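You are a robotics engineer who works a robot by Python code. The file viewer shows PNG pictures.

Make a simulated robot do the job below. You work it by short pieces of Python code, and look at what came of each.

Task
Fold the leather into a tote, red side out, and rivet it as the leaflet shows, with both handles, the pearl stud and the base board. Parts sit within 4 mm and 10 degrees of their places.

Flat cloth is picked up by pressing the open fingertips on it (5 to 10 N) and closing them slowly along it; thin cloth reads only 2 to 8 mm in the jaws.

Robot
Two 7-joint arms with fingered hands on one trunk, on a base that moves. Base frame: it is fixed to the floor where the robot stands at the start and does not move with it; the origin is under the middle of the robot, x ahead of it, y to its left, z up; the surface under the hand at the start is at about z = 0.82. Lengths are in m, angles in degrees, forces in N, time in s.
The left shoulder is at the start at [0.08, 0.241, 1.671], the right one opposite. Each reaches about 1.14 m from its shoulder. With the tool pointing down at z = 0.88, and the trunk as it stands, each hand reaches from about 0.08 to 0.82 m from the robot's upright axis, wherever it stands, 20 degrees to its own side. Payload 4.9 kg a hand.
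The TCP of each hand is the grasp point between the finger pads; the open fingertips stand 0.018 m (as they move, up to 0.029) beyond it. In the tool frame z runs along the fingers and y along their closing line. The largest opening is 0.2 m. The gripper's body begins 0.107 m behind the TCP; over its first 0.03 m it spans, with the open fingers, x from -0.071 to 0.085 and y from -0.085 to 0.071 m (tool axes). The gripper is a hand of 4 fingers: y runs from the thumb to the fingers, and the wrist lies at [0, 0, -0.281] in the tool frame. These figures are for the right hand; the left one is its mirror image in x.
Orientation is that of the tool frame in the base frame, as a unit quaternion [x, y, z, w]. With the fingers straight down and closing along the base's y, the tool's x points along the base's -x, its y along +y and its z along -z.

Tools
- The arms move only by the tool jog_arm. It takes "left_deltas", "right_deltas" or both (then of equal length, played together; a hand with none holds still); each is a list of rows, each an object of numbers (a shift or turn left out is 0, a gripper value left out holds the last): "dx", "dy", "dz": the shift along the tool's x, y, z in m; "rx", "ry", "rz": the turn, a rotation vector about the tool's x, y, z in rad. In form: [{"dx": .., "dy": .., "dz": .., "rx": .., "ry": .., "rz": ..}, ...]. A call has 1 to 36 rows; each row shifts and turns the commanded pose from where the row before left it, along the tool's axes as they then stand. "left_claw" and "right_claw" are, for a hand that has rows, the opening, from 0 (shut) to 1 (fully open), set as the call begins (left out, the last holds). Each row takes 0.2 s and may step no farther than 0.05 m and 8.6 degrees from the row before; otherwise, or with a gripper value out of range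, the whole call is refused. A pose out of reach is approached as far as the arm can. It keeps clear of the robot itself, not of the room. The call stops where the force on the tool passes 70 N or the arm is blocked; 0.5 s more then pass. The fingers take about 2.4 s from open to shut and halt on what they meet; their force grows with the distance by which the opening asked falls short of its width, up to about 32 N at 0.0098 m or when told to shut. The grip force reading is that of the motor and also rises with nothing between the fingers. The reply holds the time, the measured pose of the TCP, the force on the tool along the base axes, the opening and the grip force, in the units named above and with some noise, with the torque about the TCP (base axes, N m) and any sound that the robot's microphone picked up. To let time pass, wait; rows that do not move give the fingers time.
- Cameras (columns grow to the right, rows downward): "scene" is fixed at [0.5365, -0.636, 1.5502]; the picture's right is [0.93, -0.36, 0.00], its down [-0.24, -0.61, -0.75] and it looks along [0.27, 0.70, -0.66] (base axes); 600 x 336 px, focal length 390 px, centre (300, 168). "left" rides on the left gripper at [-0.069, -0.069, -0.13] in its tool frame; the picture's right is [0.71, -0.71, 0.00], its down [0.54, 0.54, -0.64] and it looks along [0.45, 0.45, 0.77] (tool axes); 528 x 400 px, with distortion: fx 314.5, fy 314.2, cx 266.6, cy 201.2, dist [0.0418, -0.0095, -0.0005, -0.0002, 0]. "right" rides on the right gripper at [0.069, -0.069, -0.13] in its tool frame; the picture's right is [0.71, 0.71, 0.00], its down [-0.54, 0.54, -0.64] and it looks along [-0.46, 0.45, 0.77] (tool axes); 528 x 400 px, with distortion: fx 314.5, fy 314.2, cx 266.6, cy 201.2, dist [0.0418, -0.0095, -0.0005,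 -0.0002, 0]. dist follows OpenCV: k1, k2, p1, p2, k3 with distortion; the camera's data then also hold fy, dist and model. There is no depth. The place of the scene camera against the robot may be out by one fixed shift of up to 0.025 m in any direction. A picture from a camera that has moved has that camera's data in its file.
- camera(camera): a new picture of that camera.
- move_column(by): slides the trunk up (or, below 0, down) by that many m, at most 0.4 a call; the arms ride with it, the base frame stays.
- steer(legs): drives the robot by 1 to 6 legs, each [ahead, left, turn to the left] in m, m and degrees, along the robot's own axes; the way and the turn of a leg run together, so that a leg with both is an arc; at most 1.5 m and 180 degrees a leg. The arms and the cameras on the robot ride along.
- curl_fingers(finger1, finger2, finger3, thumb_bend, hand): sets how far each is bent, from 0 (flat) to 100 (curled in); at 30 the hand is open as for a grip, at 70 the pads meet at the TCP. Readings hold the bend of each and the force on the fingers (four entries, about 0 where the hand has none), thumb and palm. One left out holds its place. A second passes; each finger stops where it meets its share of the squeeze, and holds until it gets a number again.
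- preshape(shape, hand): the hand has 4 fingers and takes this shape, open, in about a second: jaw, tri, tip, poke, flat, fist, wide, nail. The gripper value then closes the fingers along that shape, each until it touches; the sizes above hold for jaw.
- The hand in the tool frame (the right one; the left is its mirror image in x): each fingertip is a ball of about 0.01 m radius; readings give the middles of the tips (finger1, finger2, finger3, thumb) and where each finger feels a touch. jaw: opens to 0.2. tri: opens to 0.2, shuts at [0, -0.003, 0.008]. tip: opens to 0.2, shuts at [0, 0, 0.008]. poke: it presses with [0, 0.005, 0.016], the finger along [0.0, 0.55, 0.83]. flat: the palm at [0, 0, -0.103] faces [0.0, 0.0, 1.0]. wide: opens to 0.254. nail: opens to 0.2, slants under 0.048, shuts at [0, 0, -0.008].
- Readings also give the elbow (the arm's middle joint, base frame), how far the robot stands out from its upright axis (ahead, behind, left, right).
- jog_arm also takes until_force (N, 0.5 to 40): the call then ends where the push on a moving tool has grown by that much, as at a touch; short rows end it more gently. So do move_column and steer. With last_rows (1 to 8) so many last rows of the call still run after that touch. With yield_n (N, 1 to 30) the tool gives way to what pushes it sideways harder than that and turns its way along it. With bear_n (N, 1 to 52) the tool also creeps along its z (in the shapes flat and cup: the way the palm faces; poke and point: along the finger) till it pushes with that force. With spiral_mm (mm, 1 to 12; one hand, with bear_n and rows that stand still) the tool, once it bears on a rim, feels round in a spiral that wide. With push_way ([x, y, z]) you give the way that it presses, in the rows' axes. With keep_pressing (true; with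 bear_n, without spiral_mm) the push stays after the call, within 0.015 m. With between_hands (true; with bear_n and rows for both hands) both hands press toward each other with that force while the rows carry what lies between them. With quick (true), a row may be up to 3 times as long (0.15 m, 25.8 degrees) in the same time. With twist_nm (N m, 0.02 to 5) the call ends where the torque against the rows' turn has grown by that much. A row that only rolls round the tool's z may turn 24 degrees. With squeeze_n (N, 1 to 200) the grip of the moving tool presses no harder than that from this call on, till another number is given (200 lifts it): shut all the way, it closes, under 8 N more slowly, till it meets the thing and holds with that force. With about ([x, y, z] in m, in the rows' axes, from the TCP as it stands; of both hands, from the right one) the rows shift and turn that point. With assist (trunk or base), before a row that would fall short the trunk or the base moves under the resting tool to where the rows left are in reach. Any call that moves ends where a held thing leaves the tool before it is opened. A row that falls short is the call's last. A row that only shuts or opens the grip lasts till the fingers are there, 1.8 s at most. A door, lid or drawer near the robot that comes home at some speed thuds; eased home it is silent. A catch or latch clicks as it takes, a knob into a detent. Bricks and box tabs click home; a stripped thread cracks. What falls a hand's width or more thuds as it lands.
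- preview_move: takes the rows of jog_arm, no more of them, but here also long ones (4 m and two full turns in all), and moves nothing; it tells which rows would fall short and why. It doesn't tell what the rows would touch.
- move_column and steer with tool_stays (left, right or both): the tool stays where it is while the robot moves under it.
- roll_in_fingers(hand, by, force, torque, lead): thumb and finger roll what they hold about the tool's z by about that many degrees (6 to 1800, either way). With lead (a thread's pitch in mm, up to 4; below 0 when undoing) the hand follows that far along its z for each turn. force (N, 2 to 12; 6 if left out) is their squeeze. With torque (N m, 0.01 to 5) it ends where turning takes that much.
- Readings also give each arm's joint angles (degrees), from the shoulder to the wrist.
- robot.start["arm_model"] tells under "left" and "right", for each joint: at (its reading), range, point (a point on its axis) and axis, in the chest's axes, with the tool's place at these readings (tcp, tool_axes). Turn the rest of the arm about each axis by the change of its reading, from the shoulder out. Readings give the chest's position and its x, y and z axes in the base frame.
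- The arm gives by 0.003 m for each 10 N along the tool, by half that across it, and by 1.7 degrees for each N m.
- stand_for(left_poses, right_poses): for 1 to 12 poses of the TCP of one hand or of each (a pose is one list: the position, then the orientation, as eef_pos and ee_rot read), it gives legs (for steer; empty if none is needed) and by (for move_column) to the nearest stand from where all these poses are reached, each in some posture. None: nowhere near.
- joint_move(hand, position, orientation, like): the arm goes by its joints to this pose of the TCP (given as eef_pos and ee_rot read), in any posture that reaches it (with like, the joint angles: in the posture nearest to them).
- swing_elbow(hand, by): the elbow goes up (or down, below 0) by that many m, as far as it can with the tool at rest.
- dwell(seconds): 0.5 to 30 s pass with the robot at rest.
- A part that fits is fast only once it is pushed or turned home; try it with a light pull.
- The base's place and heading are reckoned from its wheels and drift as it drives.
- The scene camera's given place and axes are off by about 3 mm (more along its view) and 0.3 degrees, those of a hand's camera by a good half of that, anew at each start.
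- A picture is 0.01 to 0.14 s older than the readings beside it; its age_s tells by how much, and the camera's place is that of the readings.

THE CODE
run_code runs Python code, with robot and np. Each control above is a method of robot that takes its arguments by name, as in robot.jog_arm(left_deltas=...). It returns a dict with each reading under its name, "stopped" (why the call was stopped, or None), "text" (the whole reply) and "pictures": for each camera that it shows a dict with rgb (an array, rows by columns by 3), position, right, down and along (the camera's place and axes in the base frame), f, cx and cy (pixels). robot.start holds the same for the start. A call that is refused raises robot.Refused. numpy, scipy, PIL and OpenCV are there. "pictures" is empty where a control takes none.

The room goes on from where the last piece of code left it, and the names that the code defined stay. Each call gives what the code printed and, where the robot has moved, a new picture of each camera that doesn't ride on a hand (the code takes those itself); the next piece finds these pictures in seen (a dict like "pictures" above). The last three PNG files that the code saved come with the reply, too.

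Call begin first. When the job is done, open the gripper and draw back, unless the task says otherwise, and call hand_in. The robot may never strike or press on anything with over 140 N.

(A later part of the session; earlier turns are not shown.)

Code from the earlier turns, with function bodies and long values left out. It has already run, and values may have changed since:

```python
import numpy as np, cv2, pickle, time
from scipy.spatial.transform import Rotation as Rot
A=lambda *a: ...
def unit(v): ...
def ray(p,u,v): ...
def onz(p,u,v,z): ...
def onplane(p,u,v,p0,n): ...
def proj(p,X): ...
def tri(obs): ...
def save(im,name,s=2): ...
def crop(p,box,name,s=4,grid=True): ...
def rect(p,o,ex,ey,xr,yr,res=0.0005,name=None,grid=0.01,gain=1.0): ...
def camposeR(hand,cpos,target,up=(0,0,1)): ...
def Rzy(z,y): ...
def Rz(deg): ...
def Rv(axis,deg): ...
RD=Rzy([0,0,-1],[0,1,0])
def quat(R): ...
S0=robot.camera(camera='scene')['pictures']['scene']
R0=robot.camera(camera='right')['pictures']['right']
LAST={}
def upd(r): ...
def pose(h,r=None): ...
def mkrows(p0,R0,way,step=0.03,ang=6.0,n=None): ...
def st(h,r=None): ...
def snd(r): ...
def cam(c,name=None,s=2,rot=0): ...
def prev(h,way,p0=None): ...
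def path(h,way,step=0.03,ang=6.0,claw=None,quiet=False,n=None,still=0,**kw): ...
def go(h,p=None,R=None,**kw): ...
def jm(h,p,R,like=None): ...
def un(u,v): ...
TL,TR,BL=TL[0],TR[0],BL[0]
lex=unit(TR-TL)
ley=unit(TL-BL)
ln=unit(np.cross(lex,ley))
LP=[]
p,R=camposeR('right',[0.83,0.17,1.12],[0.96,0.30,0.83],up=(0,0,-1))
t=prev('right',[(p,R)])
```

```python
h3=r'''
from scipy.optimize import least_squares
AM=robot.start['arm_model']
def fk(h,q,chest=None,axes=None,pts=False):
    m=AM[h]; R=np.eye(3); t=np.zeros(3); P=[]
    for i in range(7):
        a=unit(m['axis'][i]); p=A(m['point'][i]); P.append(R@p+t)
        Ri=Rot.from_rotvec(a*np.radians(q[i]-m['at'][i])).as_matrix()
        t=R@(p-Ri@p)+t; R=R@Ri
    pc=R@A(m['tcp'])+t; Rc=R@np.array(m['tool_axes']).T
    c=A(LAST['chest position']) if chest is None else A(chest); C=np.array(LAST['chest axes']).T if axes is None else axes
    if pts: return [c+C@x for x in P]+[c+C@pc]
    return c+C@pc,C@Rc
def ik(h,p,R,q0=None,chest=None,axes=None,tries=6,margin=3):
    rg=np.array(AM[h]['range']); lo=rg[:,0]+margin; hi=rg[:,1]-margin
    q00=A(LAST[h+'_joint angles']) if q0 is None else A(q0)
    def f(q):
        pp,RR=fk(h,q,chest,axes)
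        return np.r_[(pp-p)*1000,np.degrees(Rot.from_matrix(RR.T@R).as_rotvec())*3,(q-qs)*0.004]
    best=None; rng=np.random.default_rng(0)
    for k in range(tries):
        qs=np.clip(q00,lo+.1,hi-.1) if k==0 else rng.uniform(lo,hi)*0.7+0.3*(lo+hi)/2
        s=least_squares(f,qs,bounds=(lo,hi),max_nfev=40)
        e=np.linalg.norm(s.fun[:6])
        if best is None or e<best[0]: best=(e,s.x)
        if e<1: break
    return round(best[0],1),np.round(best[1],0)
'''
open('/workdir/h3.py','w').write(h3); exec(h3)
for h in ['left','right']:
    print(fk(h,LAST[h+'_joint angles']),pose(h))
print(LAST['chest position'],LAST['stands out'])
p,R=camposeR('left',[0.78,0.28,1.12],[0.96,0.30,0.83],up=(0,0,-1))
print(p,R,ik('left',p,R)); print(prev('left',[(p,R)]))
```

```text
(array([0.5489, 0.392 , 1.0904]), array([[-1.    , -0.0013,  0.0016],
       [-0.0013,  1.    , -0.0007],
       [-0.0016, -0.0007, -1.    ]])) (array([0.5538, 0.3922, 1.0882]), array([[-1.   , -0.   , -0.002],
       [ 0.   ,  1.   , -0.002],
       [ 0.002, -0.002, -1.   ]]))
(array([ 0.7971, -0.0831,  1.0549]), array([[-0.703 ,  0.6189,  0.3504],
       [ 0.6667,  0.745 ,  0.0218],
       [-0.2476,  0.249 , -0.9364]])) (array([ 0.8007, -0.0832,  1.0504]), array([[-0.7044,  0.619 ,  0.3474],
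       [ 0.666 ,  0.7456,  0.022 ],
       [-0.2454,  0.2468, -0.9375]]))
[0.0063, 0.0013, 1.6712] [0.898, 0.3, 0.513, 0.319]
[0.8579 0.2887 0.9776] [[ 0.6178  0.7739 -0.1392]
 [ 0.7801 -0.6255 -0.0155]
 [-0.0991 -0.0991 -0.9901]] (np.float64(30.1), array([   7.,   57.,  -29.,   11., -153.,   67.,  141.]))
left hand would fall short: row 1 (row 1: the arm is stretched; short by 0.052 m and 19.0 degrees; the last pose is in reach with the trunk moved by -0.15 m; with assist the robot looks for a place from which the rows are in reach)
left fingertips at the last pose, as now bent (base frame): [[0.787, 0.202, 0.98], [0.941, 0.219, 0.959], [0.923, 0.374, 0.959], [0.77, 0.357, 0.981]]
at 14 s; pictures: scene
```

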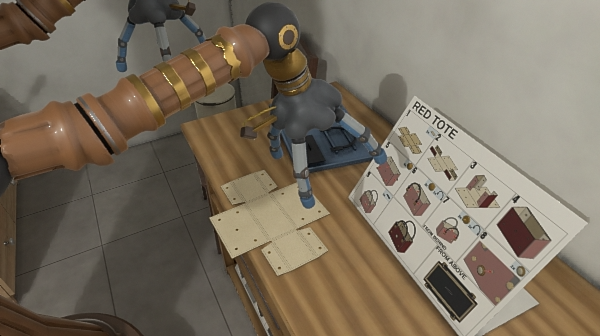

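```python
go('right',[0.70,-0.10,1.10],None)
r=upd(robot.move_column(by=-0.2,tool_stays='both')); print(r['text'])
p,R=camposeR('right',[0.66,-0.01,1.16],[0.74,0.0,0.82],up=(-1,0,0))
print(p,R,ik('right',p,R)); print(prev('right',[(p,R)]))
```

```text
right t 15.7 p [ 0.6998 -0.0993  1.1016] z [ 0.347  0.022 -0.937] y [0.619 0.746 0.247] F [-0.5, 0.5, -0.6] w 0.2 gf 0.1 stop: None
t: 16.2
left_eef_pos: [0.5533, 0.392, 1.0885]
left_ee_rot: [0.0, 1.0, -0.001, -0.001]
left_ft_force: [0.0, -0.1, -0.8]
left_ft_torque: [-0.04, 0.01, -0.01]
left_gripper_width: 0.2001
left_gripper_force: 0.1
left_shape: jaw
left_bend: [30.0, 30.0, 30.0, 30.0]
left_finger forces: [0.0, 0.1, 0.1, 0.0, 0.0, 0.0]
left_fingertips: [[-0.1099, 0.0001, 0.0074], [0.0003, 0.1104, 0.0073], [0.1105, -0.0002, 0.0078], [-0.0002, -0.11, 0.0078]]
left_joint angles: [14.4, 7.7, 3.8, 107.3, -0.5, -115.0, 71.7]
left_elbow: [0.176, 0.2714, 1.234]
left hand out of reach, approached as far as the arm can: row 1
right_eef_pos: [0.6998, -0.0999, 1.1037]
right_ee_rot: [0.349, 0.92, 0.072, 0.16]
right_ft_force: [0.3, -0.5, -0.4]
right_ft_torque: [-0.03, 0.01, -0.03]
right_gripper_width: 0.2
right_gripper_force: 0.1
right_shape: jaw
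right_bend: [30.0, 30.0, 30.0, 30.0]
right_finger forces: [0.0, 0.1, 0.1, 0.1, 0.1, 0.1]
right_fingertips: [[0.1084, 0.0003, 0.0083], [-0.0002, 0.1091, 0.0079], [-0.1088, -0.0004, 0.0074], [-0.0001, -0.1102, 0.0074]]
right_joint angles: [1.7, 13.4, -19.2, 100.5, -0.6, -93.2, -30.7]
right_elbow: [0.2218, -0.2297, 1.2458]
trunk travel left (down, up): [-0.686, 0.154]
robot x, y, heading: [-0.0014, -0.0008, -0.4]
stands out: [0.796, 0.3, 0.513, 0.32]
chest position: [0.0052, 0.0015, 1.6712]
chest axes: [[1.0, 0.0, -0.0033], [0.0, 1.0, -0.0007], [0.0033, 0.0007, 1.0]]
[ 0.6885 -0.0053  1.    ] [[-0.6311  0.6311 -0.4509]
 [ 0.6974  0.7162  0.0262]
 [ 0.3395 -0.2979 -0.8922]] (np.float64(7.4), array([-16.,  56., -16.,  11.,  24., -90., -28.]))
right hand would fall short: row 1 (row 1: the arm is stretched; short by 0.006 m and 2.0 degrees; the last pose is in reach with the trunk moved by -0.05 m; with assist the robot looks for a place from which the rows are in reach)
right fingertips at the last pose, as now bent (base frame): [[0.616, 0.071, 1.028], [0.754, 0.073, 0.959], [0.754, -0.081, 0.954], [0.616, -0.084, 1.024]]
at 16 s; pictures: scene
```

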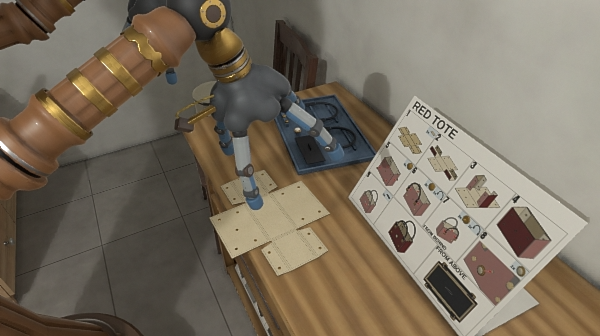

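```python
r=upd(robot.move_column(by=-0.15,tool_stays='right')); st('left'); st('right'); print(LAST['chest position'])
t=prev('right',[(p,R)]); print(t)
if 'every row' in t:
    go('right',p,R); B1=cam('right','a',2,0)
    rect(B1,[0,0,0.823],[0,-1,0],[1,0,0],(-0.2,0.2),(0.52,0.88),res=0.0003,name='b')
```

```text
left t 19.1 p [0.553  0.392  0.9373] z [-0.002 -0.002 -1.   ] y [-0.     1.    -0.002] F [0.0, -0.1, 0.5] w 0.2001 gf 0.1 stop: None
right t 19.1 p [ 0.7014 -0.1002  1.1026] z [ 0.347  0.022 -0.937] y [0.619 0.746 0.247] F [0.4, 0.1, -0.2] w 0.2 gf 0.1 stop: None
[0.0063, 0.0013, 1.5187]
every row is in reach
right fingertips at the last pose, as now bent (base frame): [[0.614, 0.071, 1.029], [0.752, 0.073, 0.96], [0.752, -0.081, 0.955], [0.614, -0.084, 1.025]]
right t 21.3 p [ 0.6868 -0.0032  1.0014] z [-0.457  0.018 -0.89 ] y [ 0.625  0.718 -0.306] F [-0.1, 0.3, -0.3] w 0.2 gf 0.1 stop: None
at 21 s; pictures: scene, a.png, b.png
```

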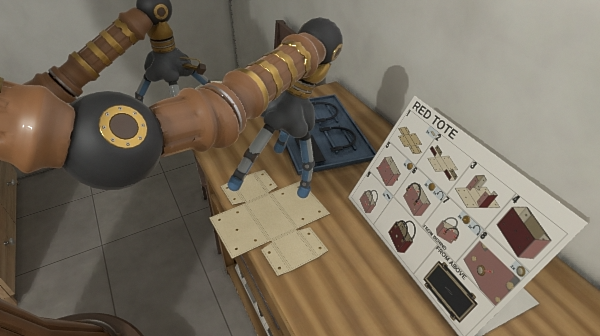

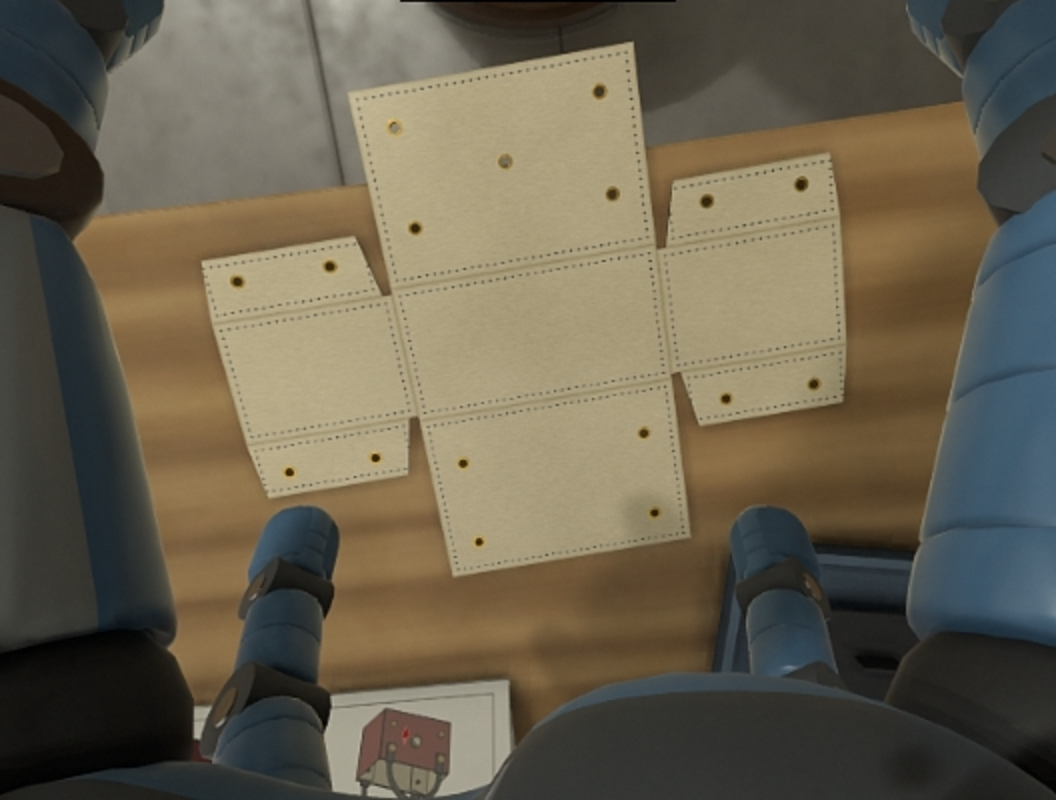

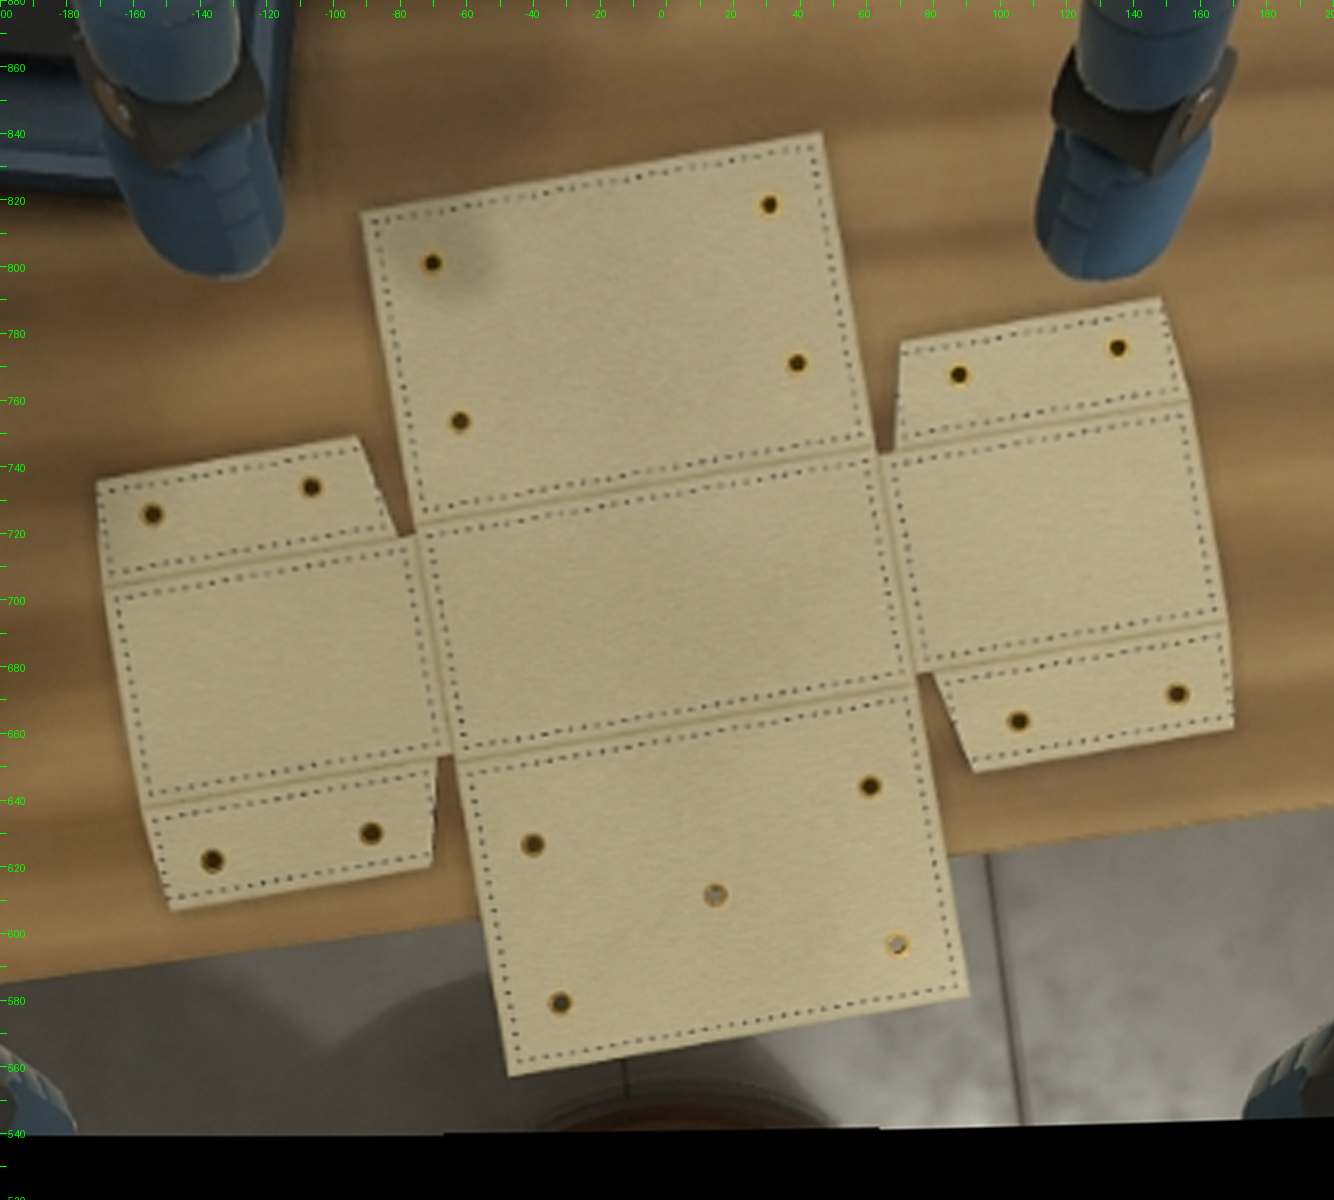

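```python
go('right',[0.66,-0.22,1.05],RD@Rz(0))
go('left',[0.68,0.36,1.0],None)
p,R=camposeR('left',[0.78,0.28,1.12],[0.96,0.30,0.83],up=(0,0,-1))
print(ik('left',p,R)); t=prev('left',[(p,R)]); print(t); print(LAST['left_joint angles'])
```

```text
right t 23.6 p [ 0.6596 -0.2257  1.0461] z [ 0.002  0.006 -1.   ] y [-0.     1.     0.006] F [0.1, -0.4, 0.4] w 0.2 gf 0.1 stop: None
left t 27.1 p [0.6786 0.3597 1.0008] z [ 0.     0.002 -1.   ] y [0.    1.    0.002] F [-0.2, 0.3, 0.4] w 0.2001 gf 0.1 stop: None
(np.float64(0.0), array([ -1.,  62.,  23.,  24., -20., -92., -47.]))
every row is in reach
left fingertips at the last pose, as now bent (base frame): [[0.789, 0.204, 0.98], [0.942, 0.221, 0.958], [0.925, 0.375, 0.958], [0.772, 0.358, 0.98]]
[-18.8, 29.6, 41.8, 93.8, -21.3, -114.9, 61.6]
at 27 s; pictures: scene
```

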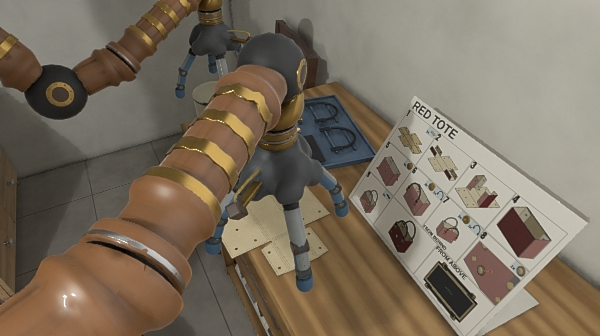

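```python
go('left',p,R); T1=cam('left','a',2,180); st('right')
rect(T1,[0,0,0.83],[0,-1,0],[1,0,0],(-0.48,-0.10),(0.80,1.12),res=0.0003,name='b',gain=1.5)
```

```text
left t 32.1 p [0.8603 0.2902 0.9746] z [-0.138 -0.013 -0.99 ] y [ 0.771 -0.629 -0.099] F [0.3, 0.0, -1.1] w 0.2001 gf 0.2 stop: None
right t 32.1 p [ 0.6596 -0.2245  1.0465] z [ 0.002  0.006 -1.   ] y [0.002 1.    0.006] F [0.8, -1.2, -0.2] w 0.2 gf 0.1 stop: None
at 32 s; pictures: scene, a.png, b.png
```

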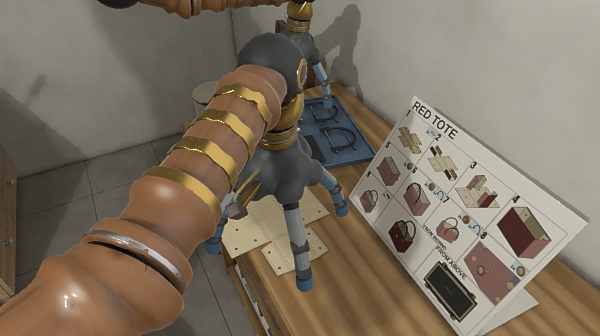

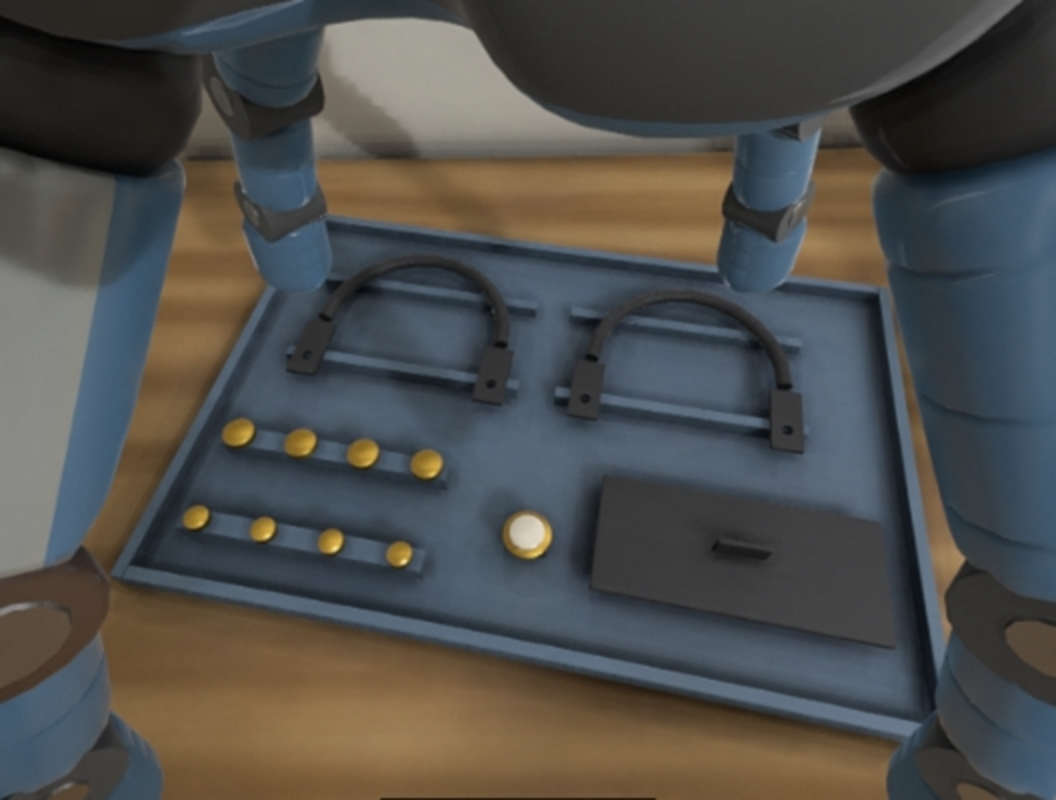

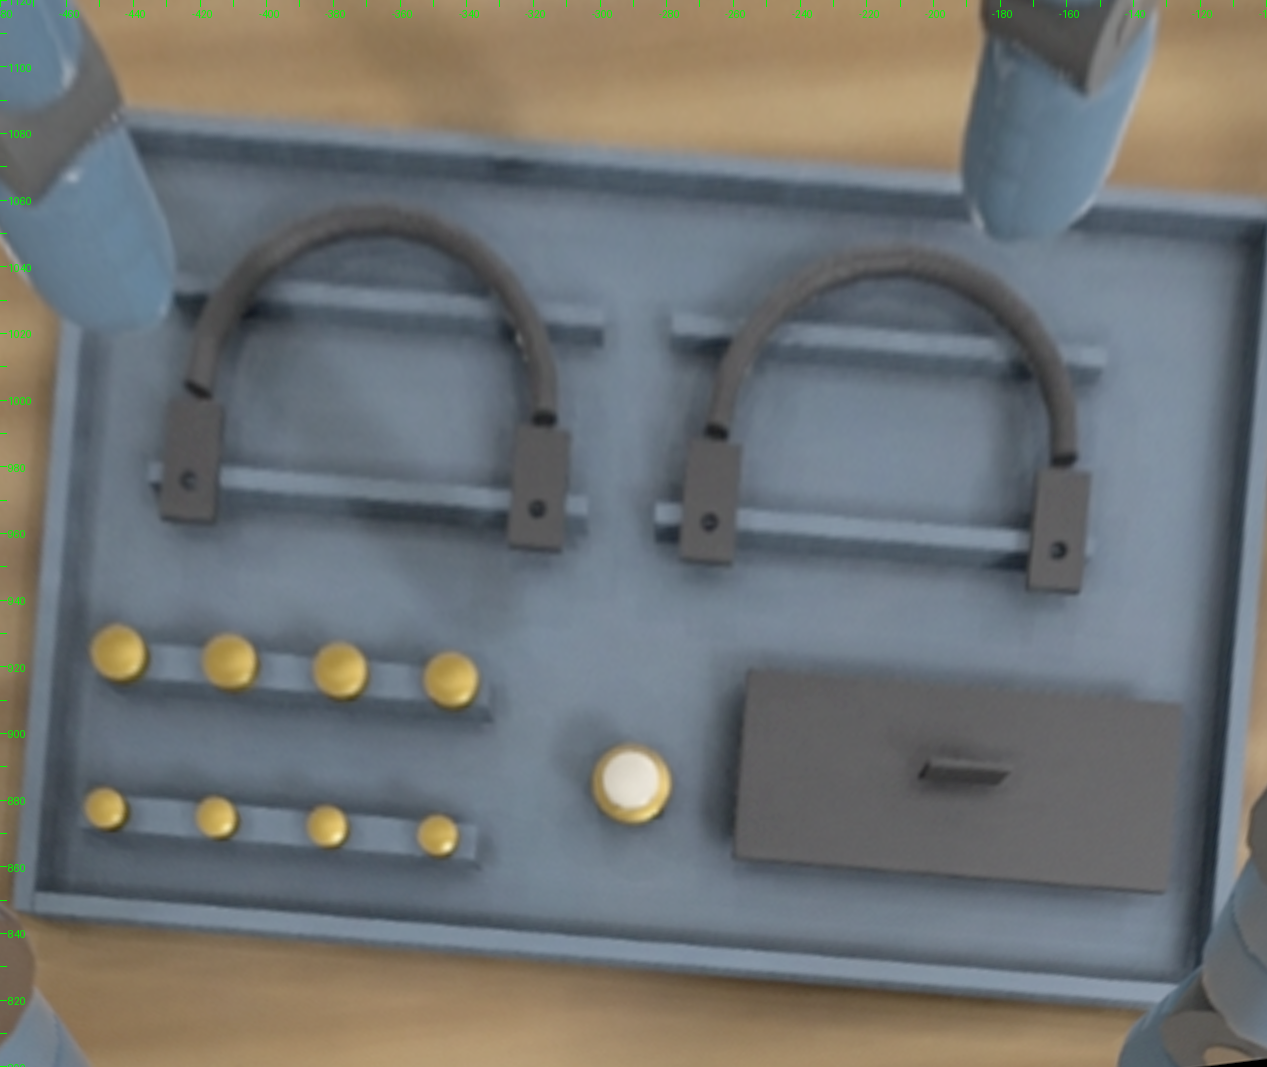

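```python
pickle.dump(dict(B1=B1,T1=T1),open('/workdir/pics1.pk','wb'))
r=upd(robot.move_column(by=0.1)); print(LAST['chest position'])
Rl=Rzy([0,0,-1],[1,0,0])
print(ik('left',A(0.70,0.22,1.03),Rl))
go('left',[0.70,0.22,1.03],Rl)
p,R=camposeR('right',[0.70,-0.17,1.09],[0.70,0.22,1.10],up=(0,0,-1))
print(p,R,ik('right',p,R)); t=prev('right',[(p,R)]); print(t)
```

```text
[0.0093, -0.0019, 1.6181]
(np.float64(0.0), array([ -24.,   26.,   32.,   85.,  -14., -107.,   -9.]))
left t 35.9 p [0.6961 0.2175 1.0336] z [ 0.001 -0.001 -1.   ] y [1.    0.006 0.001] F [0.0, 0.1, -0.2] w 0.2001 gf 0.0 stop: None
[ 0.7    -0.0075  1.0852] [[-0.7071 -0.7071  0.    ]
 [-0.4409  0.4409  0.7819]
 [-0.5529  0.5529 -0.6235]] (np.float64(0.0), array([  43.,   48.,  -86.,   79.,   95.,  -60., -114.]))
every row is in reach
right fingertips at the last pose, as now bent (base frame): [[0.624, -0.047, 1.018], [0.624, 0.049, 1.138], [0.778, 0.049, 1.139], [0.779, -0.048, 1.018]]
at 36 s; pictures: scene
```

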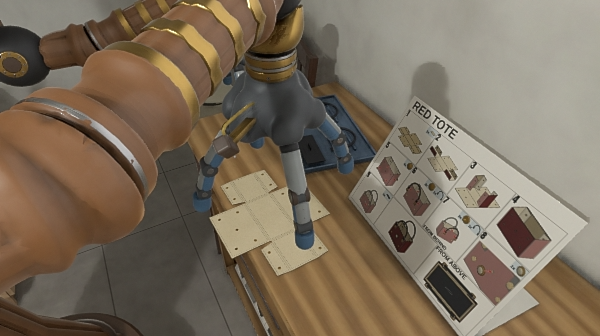

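```python
p,R=camposeR('right',[0.70,-0.19,1.06],[0.70,0.22,1.09],up=(0,0,-1))
go('right',p,R)
def shape(h,s):
    r=upd(robot.preshape(shape=s,hand=h)); return r
def claw(h,w,**kw):
    r=upd(robot.jog_arm(**{h+'_deltas':[dict(dx=0)],h+'_claw':float(w)},**kw)); snd(r); return r
def fing(h): print(h,LAST[h+'_shape'],'w',LAST[h+'_gripper_width'],'gf',LAST[h+'_gripper_force'],'bend',LAST[h+'_bend'],'tips',LAST[h+'_fingertips'],'ff',LAST[h+'_finger forces'])
def handview(q,h='left',xr=(-0.1,0.1),yr=(-0.04,0.16),res=0.0004):
    p,R=pose(h); return rect(q,p,R[:,1],-R[:,2],xr,yr,res=res,gain=1.3)
ims=[]
for s,ws in [('tip',[0.25,0.06]),('nail',[0.25,0.12,0.06,0.0])]:
    shape('left',s); fing('left')
    for w in ws:
        claw('left',w); upd(robot.dwell(seconds=1)); fing('left'); ims.append(handview(cam('right')))
save(np.vstack([np.hstack(ims[:3]),np.hstack(ims[3:])]),'a',1)
cam('left','b',2,180)
```

```text
right t 38.9 p [ 0.7008 -0.0261  1.0621] z [ 0.006  0.808 -0.589] y [-0.707  0.42   0.569] F [1.3, -0.1, -1.1] w 0.2 gf 0.0 stop: None
left tip w 0.2001 gf 0.1 bend [0.0, 30.0, 0.0, 30.0] tips [[-0.1433, -0.0002, -0.0103], [0.0003, 0.1104, 0.0073], [0.1425, 0.0008, -0.0097], [-0.0002, -0.11, 0.0078]] ff [0.1, 0.1, 0.0, 0.0, 0.1, 0.0]
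left tip w 0.0501 gf 0.2 bend [0.0, 60.0, 0.0, 60.0] tips [[-0.1461, -0.0007, -0.0126], [0.0002, 0.0349, 0.0074], [0.1455, 0.0004, -0.0133], [0.0001, -0.0346, 0.0084]] ff [0.0, 0.0, 0.1, 0.0, 0.0, 0.1]
left tip w 0.0117 gf 0.1 bend [0.0, 68.0, 0.0, 68.0] tips [[-0.146, -0.0003, -0.0135], [0.0, 0.0156, 0.0079], [0.1465, 0.0003, -0.0133], [0.0004, -0.0156, 0.0081]] ff [0.1, 0.0, 0.0, 0.0, 0.0, 0.1]
left nail w 0.1888 gf 0.1 bend [0.0, 31.0, 0.0, 32.0] tips [[-0.146, -0.0003, -0.0135], [0.0, 0.1071, 0.0102], [0.1465, 0.0003, -0.0133], [0.0001, -0.1078, 0.0091]] ff [0.0, 0.0, 0.1, 0.0, 0.1, 0.1]
left nail w 0.0497 gf 0.1 bend [0.0, 65.0, 0.0, 54.0] tips [[-0.144, -0.0001, -0.0112], [0.0004, 0.0345, -0.0068], [0.1457, 0.0002, -0.013], [0.0003, -0.035, -0.0075]] ff [0.0, 0.0, 0.0, 0.0, 0.0, 0.1]
left nail w 0.0246 gf 0.1 bend [0.0, 71.0, 0.0, 60.0] tips [[-0.1465, -0.0002, -0.0129], [-0.0003, 0.0218, -0.0079], [0.1454, 0.0, -0.0138], [0.0003, -0.0219, -0.0088]] ff [0.0, 0.1, 0.0, 0.0, 0.0, 0.0]
left nail w 0.0124 gf 0.0 bend [0.0, 73.0, 0.0, 62.0] tips [[-0.1457, 0.0, -0.0125], [-0.0004, 0.0148, -0.0073], [0.145, -0.0009, -0.0125], [0.0006, -0.0162, -0.0075]] ff [0.0, 0.0, 0.1, 0.0, 0.0, 0.1]
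left nail w 0.0 gf 32.4 bend [25.0, 76.0, 22.0, 88.0] tips [[-0.117, -0.0001, 0.0069], [-0.0007, 0.0072, -0.0082], [0.122, -0.0005, 0.0046], [-0.0004, -0.0068, -0.0093]] ff [0.0, 0.1, 0.0, 0.0, 0.1, 0.0]
at 58 s; pictures: scene, a.png, b.png
```

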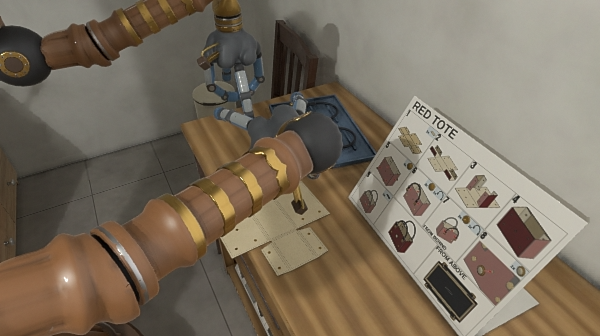

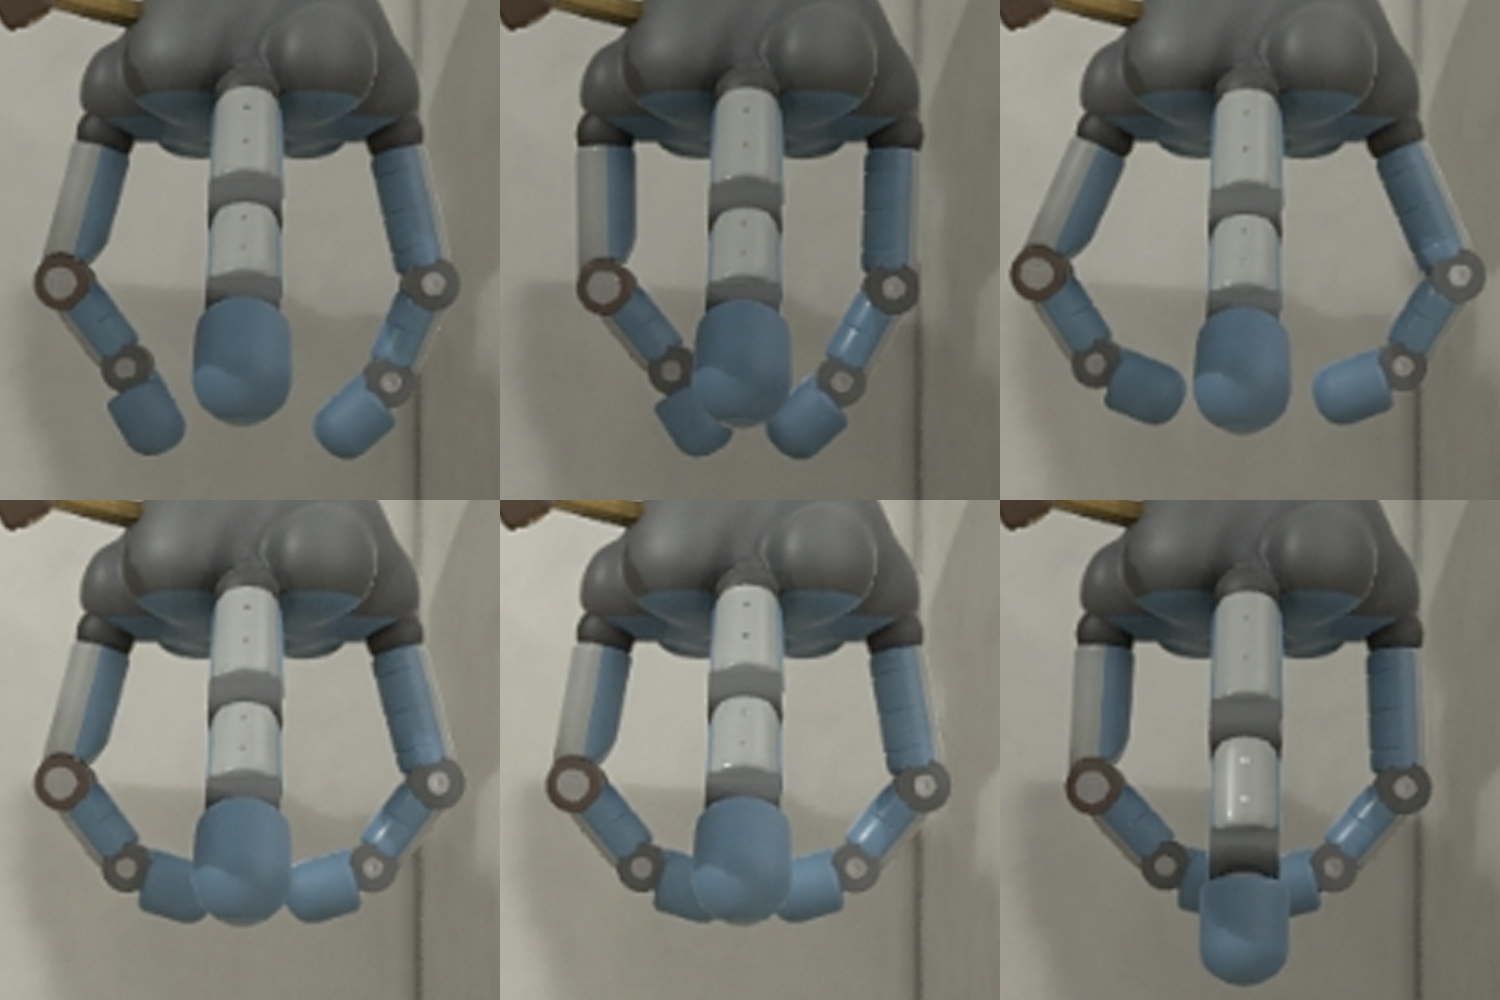

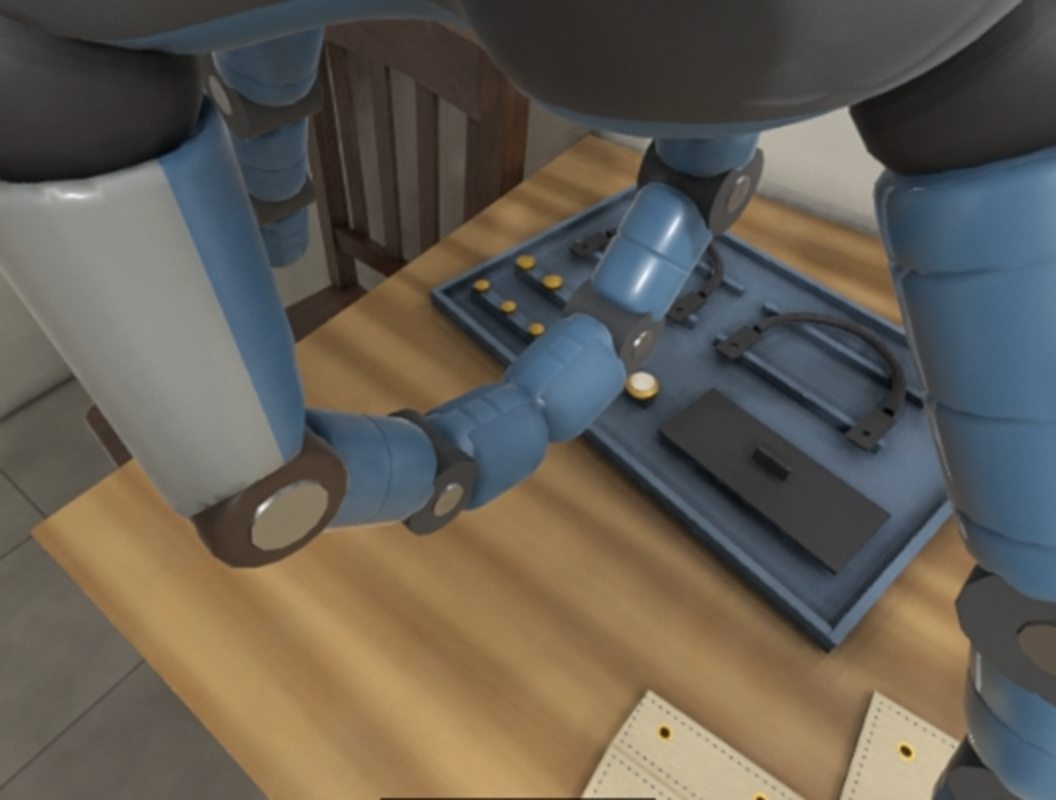

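```python
def curl(h,f1=None,f2=None,f3=None,th=None):
    a={k:float(v) for k,v in dict(finger1=f1,finger2=f2,finger3=f3,thumb_bend=th).items() if v is not None}
    r=upd(robot.curl_fingers(hand=h,**a)); snd(r); return r
ims=[];own=[]
shape('left','jaw'); 
for b in [(0,0,0,0),(0,15,0,15),(0,45,0,45),(0,80,0,30),(0,90,0,30),(0,100,0,30),(0,60,0,60),(100,60,100,60),(100,68,100,68),(85,68,85,68)]:
    curl('left',*b); upd(robot.dwell(seconds=1)); print(b,end=' '); fing('left')
    if b in [(0,0,0,0),(0,100,0,30),(100,68,100,68)]:
        ims.append(handview(cam('right'))); own.append(cam('left')['rgb'][::-1,::-1])
for s in ['poke','fist','flat']:
    shape('left','jaw');shape('left',s); upd(robot.dwell(seconds=1)); fing('left'); ims.append(handview(cam('right'))); own.append(cam('left')['rgb'][::-1,::-1])
save(np.vstack([np.hstack(ims[:3]),np.hstack(ims[3:])]),'a',1)
save(np.vstack([np.hstack(own[:3]),np.hstack(own[3:])]),'b',1)
```

```text
(0, 0, 0, 0) left fingers w 0.1844 gf 0.0 bend [0.0, 1.0, 3.0, 0.0] tips [[-0.1408, -0.0005, -0.0101], [-0.0001, 0.1398, -0.0104], [0.1398, 0.0005, -0.0098], [-0.0001, -0.1417, -0.014]] ff [0.0, 0.1, 0.1, 0.0, 0.0, 0.1]
(0, 15, 0, 15) left fingers w 0.1776 gf 0.0 bend [0.0, 15.0, 3.0, 0.0] tips [[-0.1408, -0.0005, -0.0101], [0.0001, 0.1316, -0.004], [0.1398, 0.0005, -0.0098], [0.0006, -0.1312, -0.0048]] ff [0.0, 0.0, 0.0, 0.1, 0.0, 0.0]
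(0, 45, 0, 45) left fingers w 0.1469 gf 0.1 bend [0.0, 45.0, 3.0, 41.0] tips [[-0.1408, -0.0005, -0.0101], [0.0002, 0.0732, 0.0082], [0.1398, 0.0005, -0.0098], [0.0005, -0.0776, 0.0098]] ff [0.0, 0.0, 0.1, 0.1, 0.0, 0.0]
(0, 80, 0, 30) left fingers w 0.1676 gf 0.1 bend [0.0, 77.0, 3.0, 31.0] tips [[-0.1408, -0.0005, -0.0101], [-0.0002, -0.0017, -0.0042], [0.1398, 0.0005, -0.0098], [0.0, -0.1144, 0.007]] ff [0.1, 0.1, 0.0, 0.1, 0.1, 0.0]
(0, 90, 0, 30) left fingers w 0.1636 gf 0.1 bend [0.0, 90.0, 3.0, 31.0] tips [[-0.1408, -0.0005, -0.0101], [0.0002, -0.0212, -0.0329], [0.1398, 0.0005, -0.0098], [-0.0002, -0.1084, 0.0077]] ff [0.0, 0.0, 0.1, 0.0, 0.1, 0.0]
(0, 100, 0, 30) left fingers w 0.1638 gf 0.1 bend [0.0, 100.0, 3.0, 3.0] tips [[-0.1408, -0.0005, -0.0101], [-0.0003, -0.0259, -0.0586], [0.1398, 0.0005, -0.0098], [-0.0004, -0.1102, 0.0079]] ff [0.1, 0.0, 0.0, 0.1, 0.1, 0.0]
(0, 60, 0, 60) left fingers w 0.1306 gf 0.0 bend [0.0, 60.0, 3.0, 61.0] tips [[-0.1408, -0.0005, -0.0101], [0.0, 0.0344, 0.0072], [0.1398, 0.0005, -0.0098], [-0.0005, -0.0354, 0.0089]] ff [0.0, 0.1, 0.0, 0.0, 0.0, 0.0]
(100, 60, 100, 60) left fingers w 0.0338 gf 0.0 bend [61.0, 60.0, 62.0, 61.0] tips [[-0.0342, 0.0003, 0.0048], [0.0, 0.0344, 0.0072], [0.0328, 0.0, 0.0044], [-0.0005, -0.0354, 0.0089]] ff [0.0, 0.0, 0.0, 0.0, 0.1, 0.0]
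(100, 68, 100, 68) left fingers w 0.0092 gf 0.1 bend [76.0, 68.0, 76.0, 68.0] tips [[-0.0083, -0.0001, -0.0091], [0.0006, 0.0155, 0.0078], [0.0058, 0.0005, -0.0093], [0.0003, -0.0152, 0.0076]] ff [0.0, 0.0, 0.0, 0.0, 0.1, 0.0]
(85, 68, 85, 68) left fingers w 0.0055 gf 0.0 bend [74.0, 68.0, 74.0, 68.0] tips [[-0.0079, -0.0006, -0.0031], [0.0006, 0.0155, 0.0078], [0.006, -0.0002, -0.0042], [0.0003, -0.0152, 0.0076]] ff [0.0, 0.1, 0.0, 0.0, 0.0, 0.0]
left poke w 0.0 gf 0.2 bend [75.0, 75.0, 75.0, 81.0] tips [[-0.0343, 0.0003, -0.0388], [-0.0003, 0.0346, -0.0388], [0.0338, 0.0003, -0.0376], [0.0001, -0.0003, 0.0079]] ff [0.0, 0.0, 0.0, 0.1, 0.0, 0.0]
left fist w 0.0 gf 0.0 bend [80.0, 79.0, 79.0, 100.0] tips [[0.0033, 0.001, -0.0146], [0.016, -0.0013, -0.014], [-0.0043, -0.0122, -0.0115], [0.0003, 0.0062, -0.0322]] ff [0.0, 0.0, 0.1, 0.0, 0.0, 0.1]
left flat w 0.0 gf 0.1 bend [57.0, 56.0, 57.0, 78.0] tips [[-0.0326, 0.0049, 0.0191], [0.0013, 0.0352, 0.0189], [0.032, 0.0038, 0.0195], [-0.0002, 0.0261, -0.0095]] ff [0.0, 0.0, 0.0, 0.0, 0.1, 0.1]
at 91 s; pictures: scene, a.png, b.png
```

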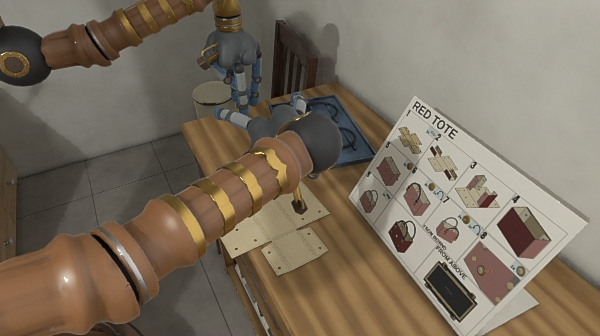

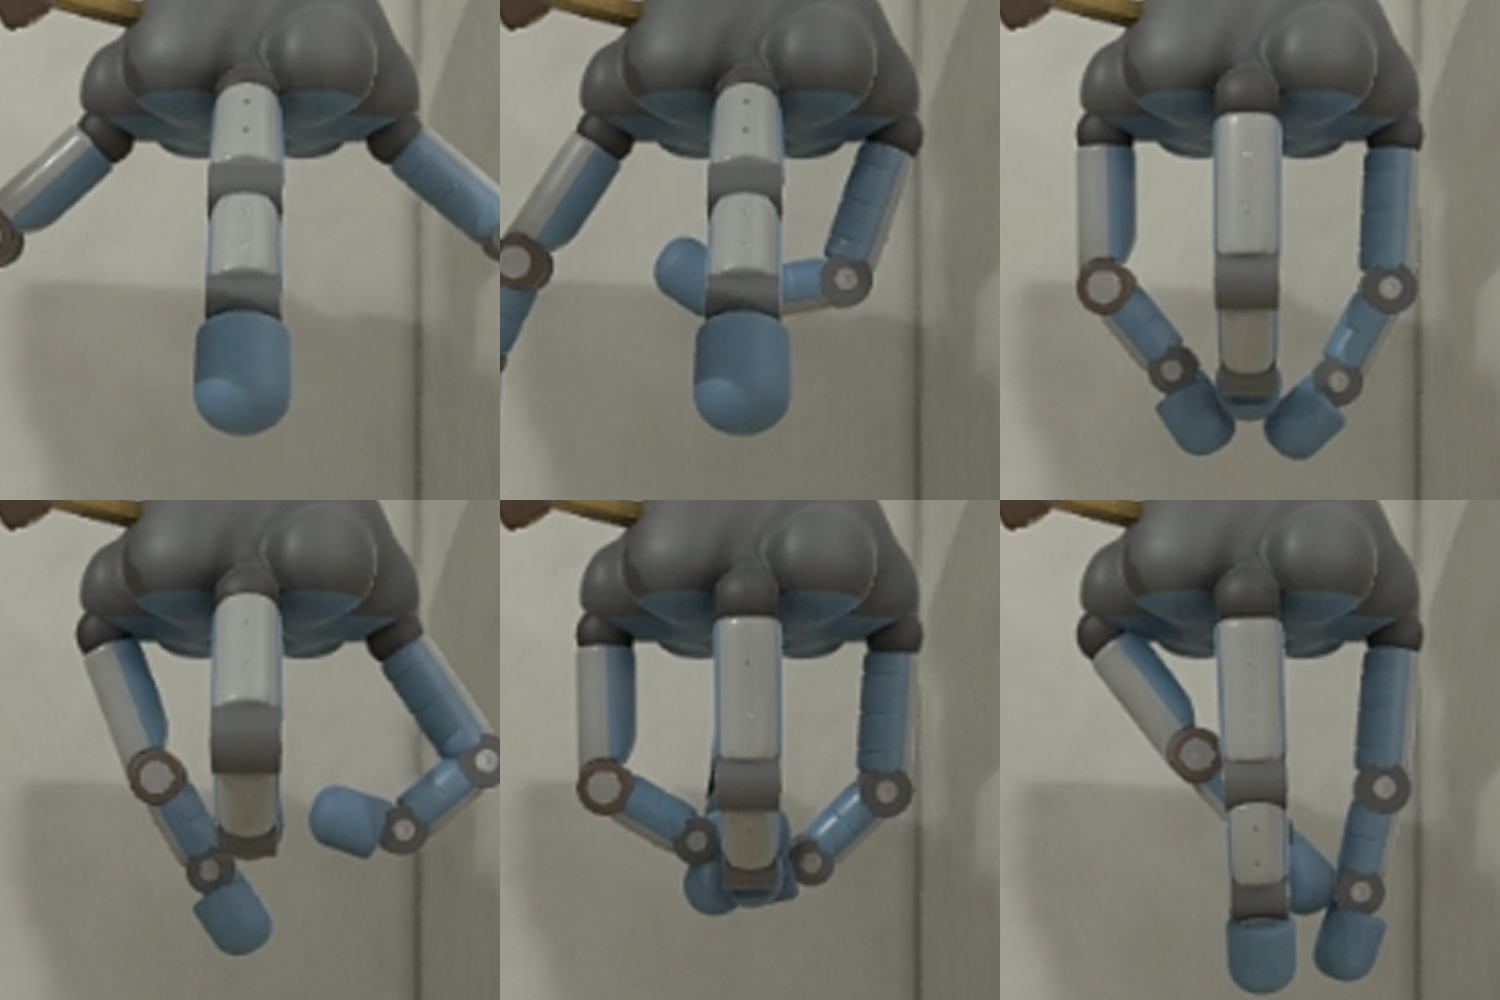

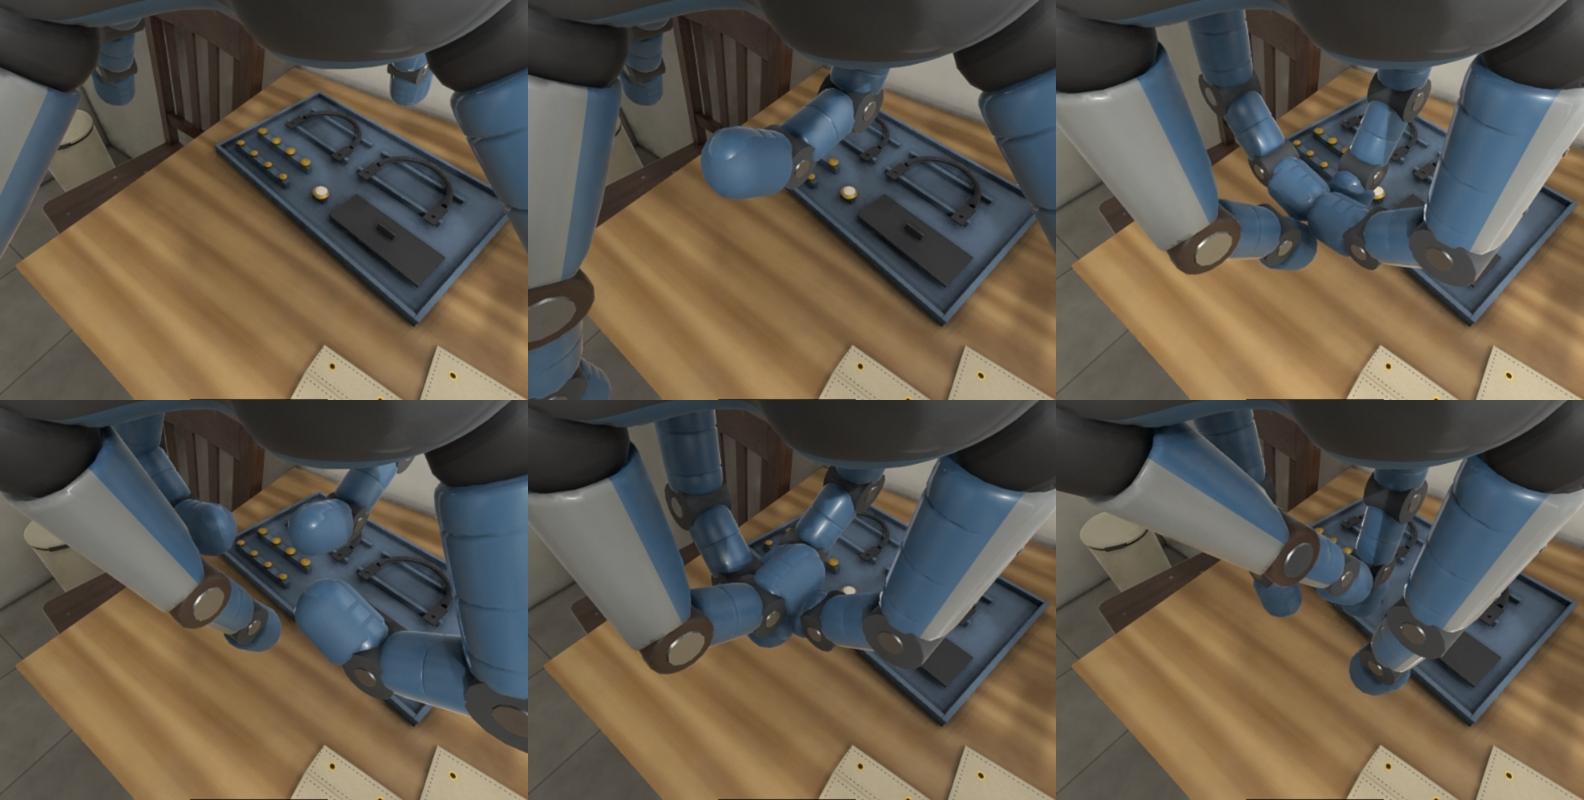

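```python
go('right',[0.66,-0.25,1.05],RD)
shape('left','jaw'); shape('left','fist')
def settle(h,p,R=None,tol=0.0007,n=3,**kw):
    for i in range(n):
        p0,R0=pose(h); Rt=R0 if R is None else R
        if np.linalg.norm(p0-A(p))<tol and np.degrees(Rot.from_matrix(R0.T@Rt).magnitude())<0.35: break
        go(h,p,Rt,quiet=True,still=1,**kw)
    st(h)
p,R=camposeR('left',[0.745,0.385,0.895],[0.95,0.385,0.885],up=(0,0,-1))
print(p,ik('left',p,R)); t=prev('left',[(p+[0,0,0.08],R),(p,R)]); print(t)
```

```text
right t 94.7 p [ 0.6587 -0.2492  1.0492] z [ 0.002 -0.002 -1.   ] y [ 0.     1.    -0.002] F [0.2, 0.8, 0.7] w 0.2 gf 0.1 stop: None
[0.9067 0.385  0.8782] (np.float64(0.0), array([  7.,  31.,  14.,  38.,  21., -26., -83.]))
every row is in reach
left fingertips at the last pose, as now bent (base frame): [[0.892, 0.388, 0.877], [0.901, 0.389, 0.886], [0.895, 0.398, 0.88], [0.889, 0.386, 0.896]]
at 97 s; pictures: scene
```

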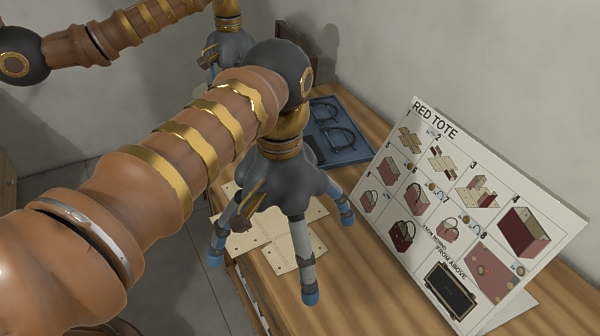

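```python
go('left',p+[-0.02,0,0.08],R)
go('left',p+[-0.02,0,0.01],R,step=0.015,until_force=5)
T2=cam('left','a',2,180)
go('left',p+[-0.02,-0.11,0.01],R,step=0.015,until_force=5)
T3=cam('left','b',2,180)
```

```text
left t 100.4 p [0.885  0.3861 0.9591] z [ 0.736 -0.001 -0.677] y [ 0.478 -0.707  0.52 ] F [-0.5, 0.6, -0.3] w 0.0 gf 0.0 stop: None
left t 104.3 p [0.8861 0.3847 0.8876] z [ 0.735  0.002 -0.678] y [ 0.482 -0.706  0.52 ] F [-0.4, 0.4, 0.2] w 0.0 gf 0.0 stop: None
left t 109.2 p [0.8881 0.2751 0.8877] z [ 0.735  0.002 -0.678] y [ 0.48  -0.707  0.519] F [-0.9, 0.4, 0.2] w 0.0 gf 0.0 stop: None
at 109 s; pictures: scene, a.png, b.png
```

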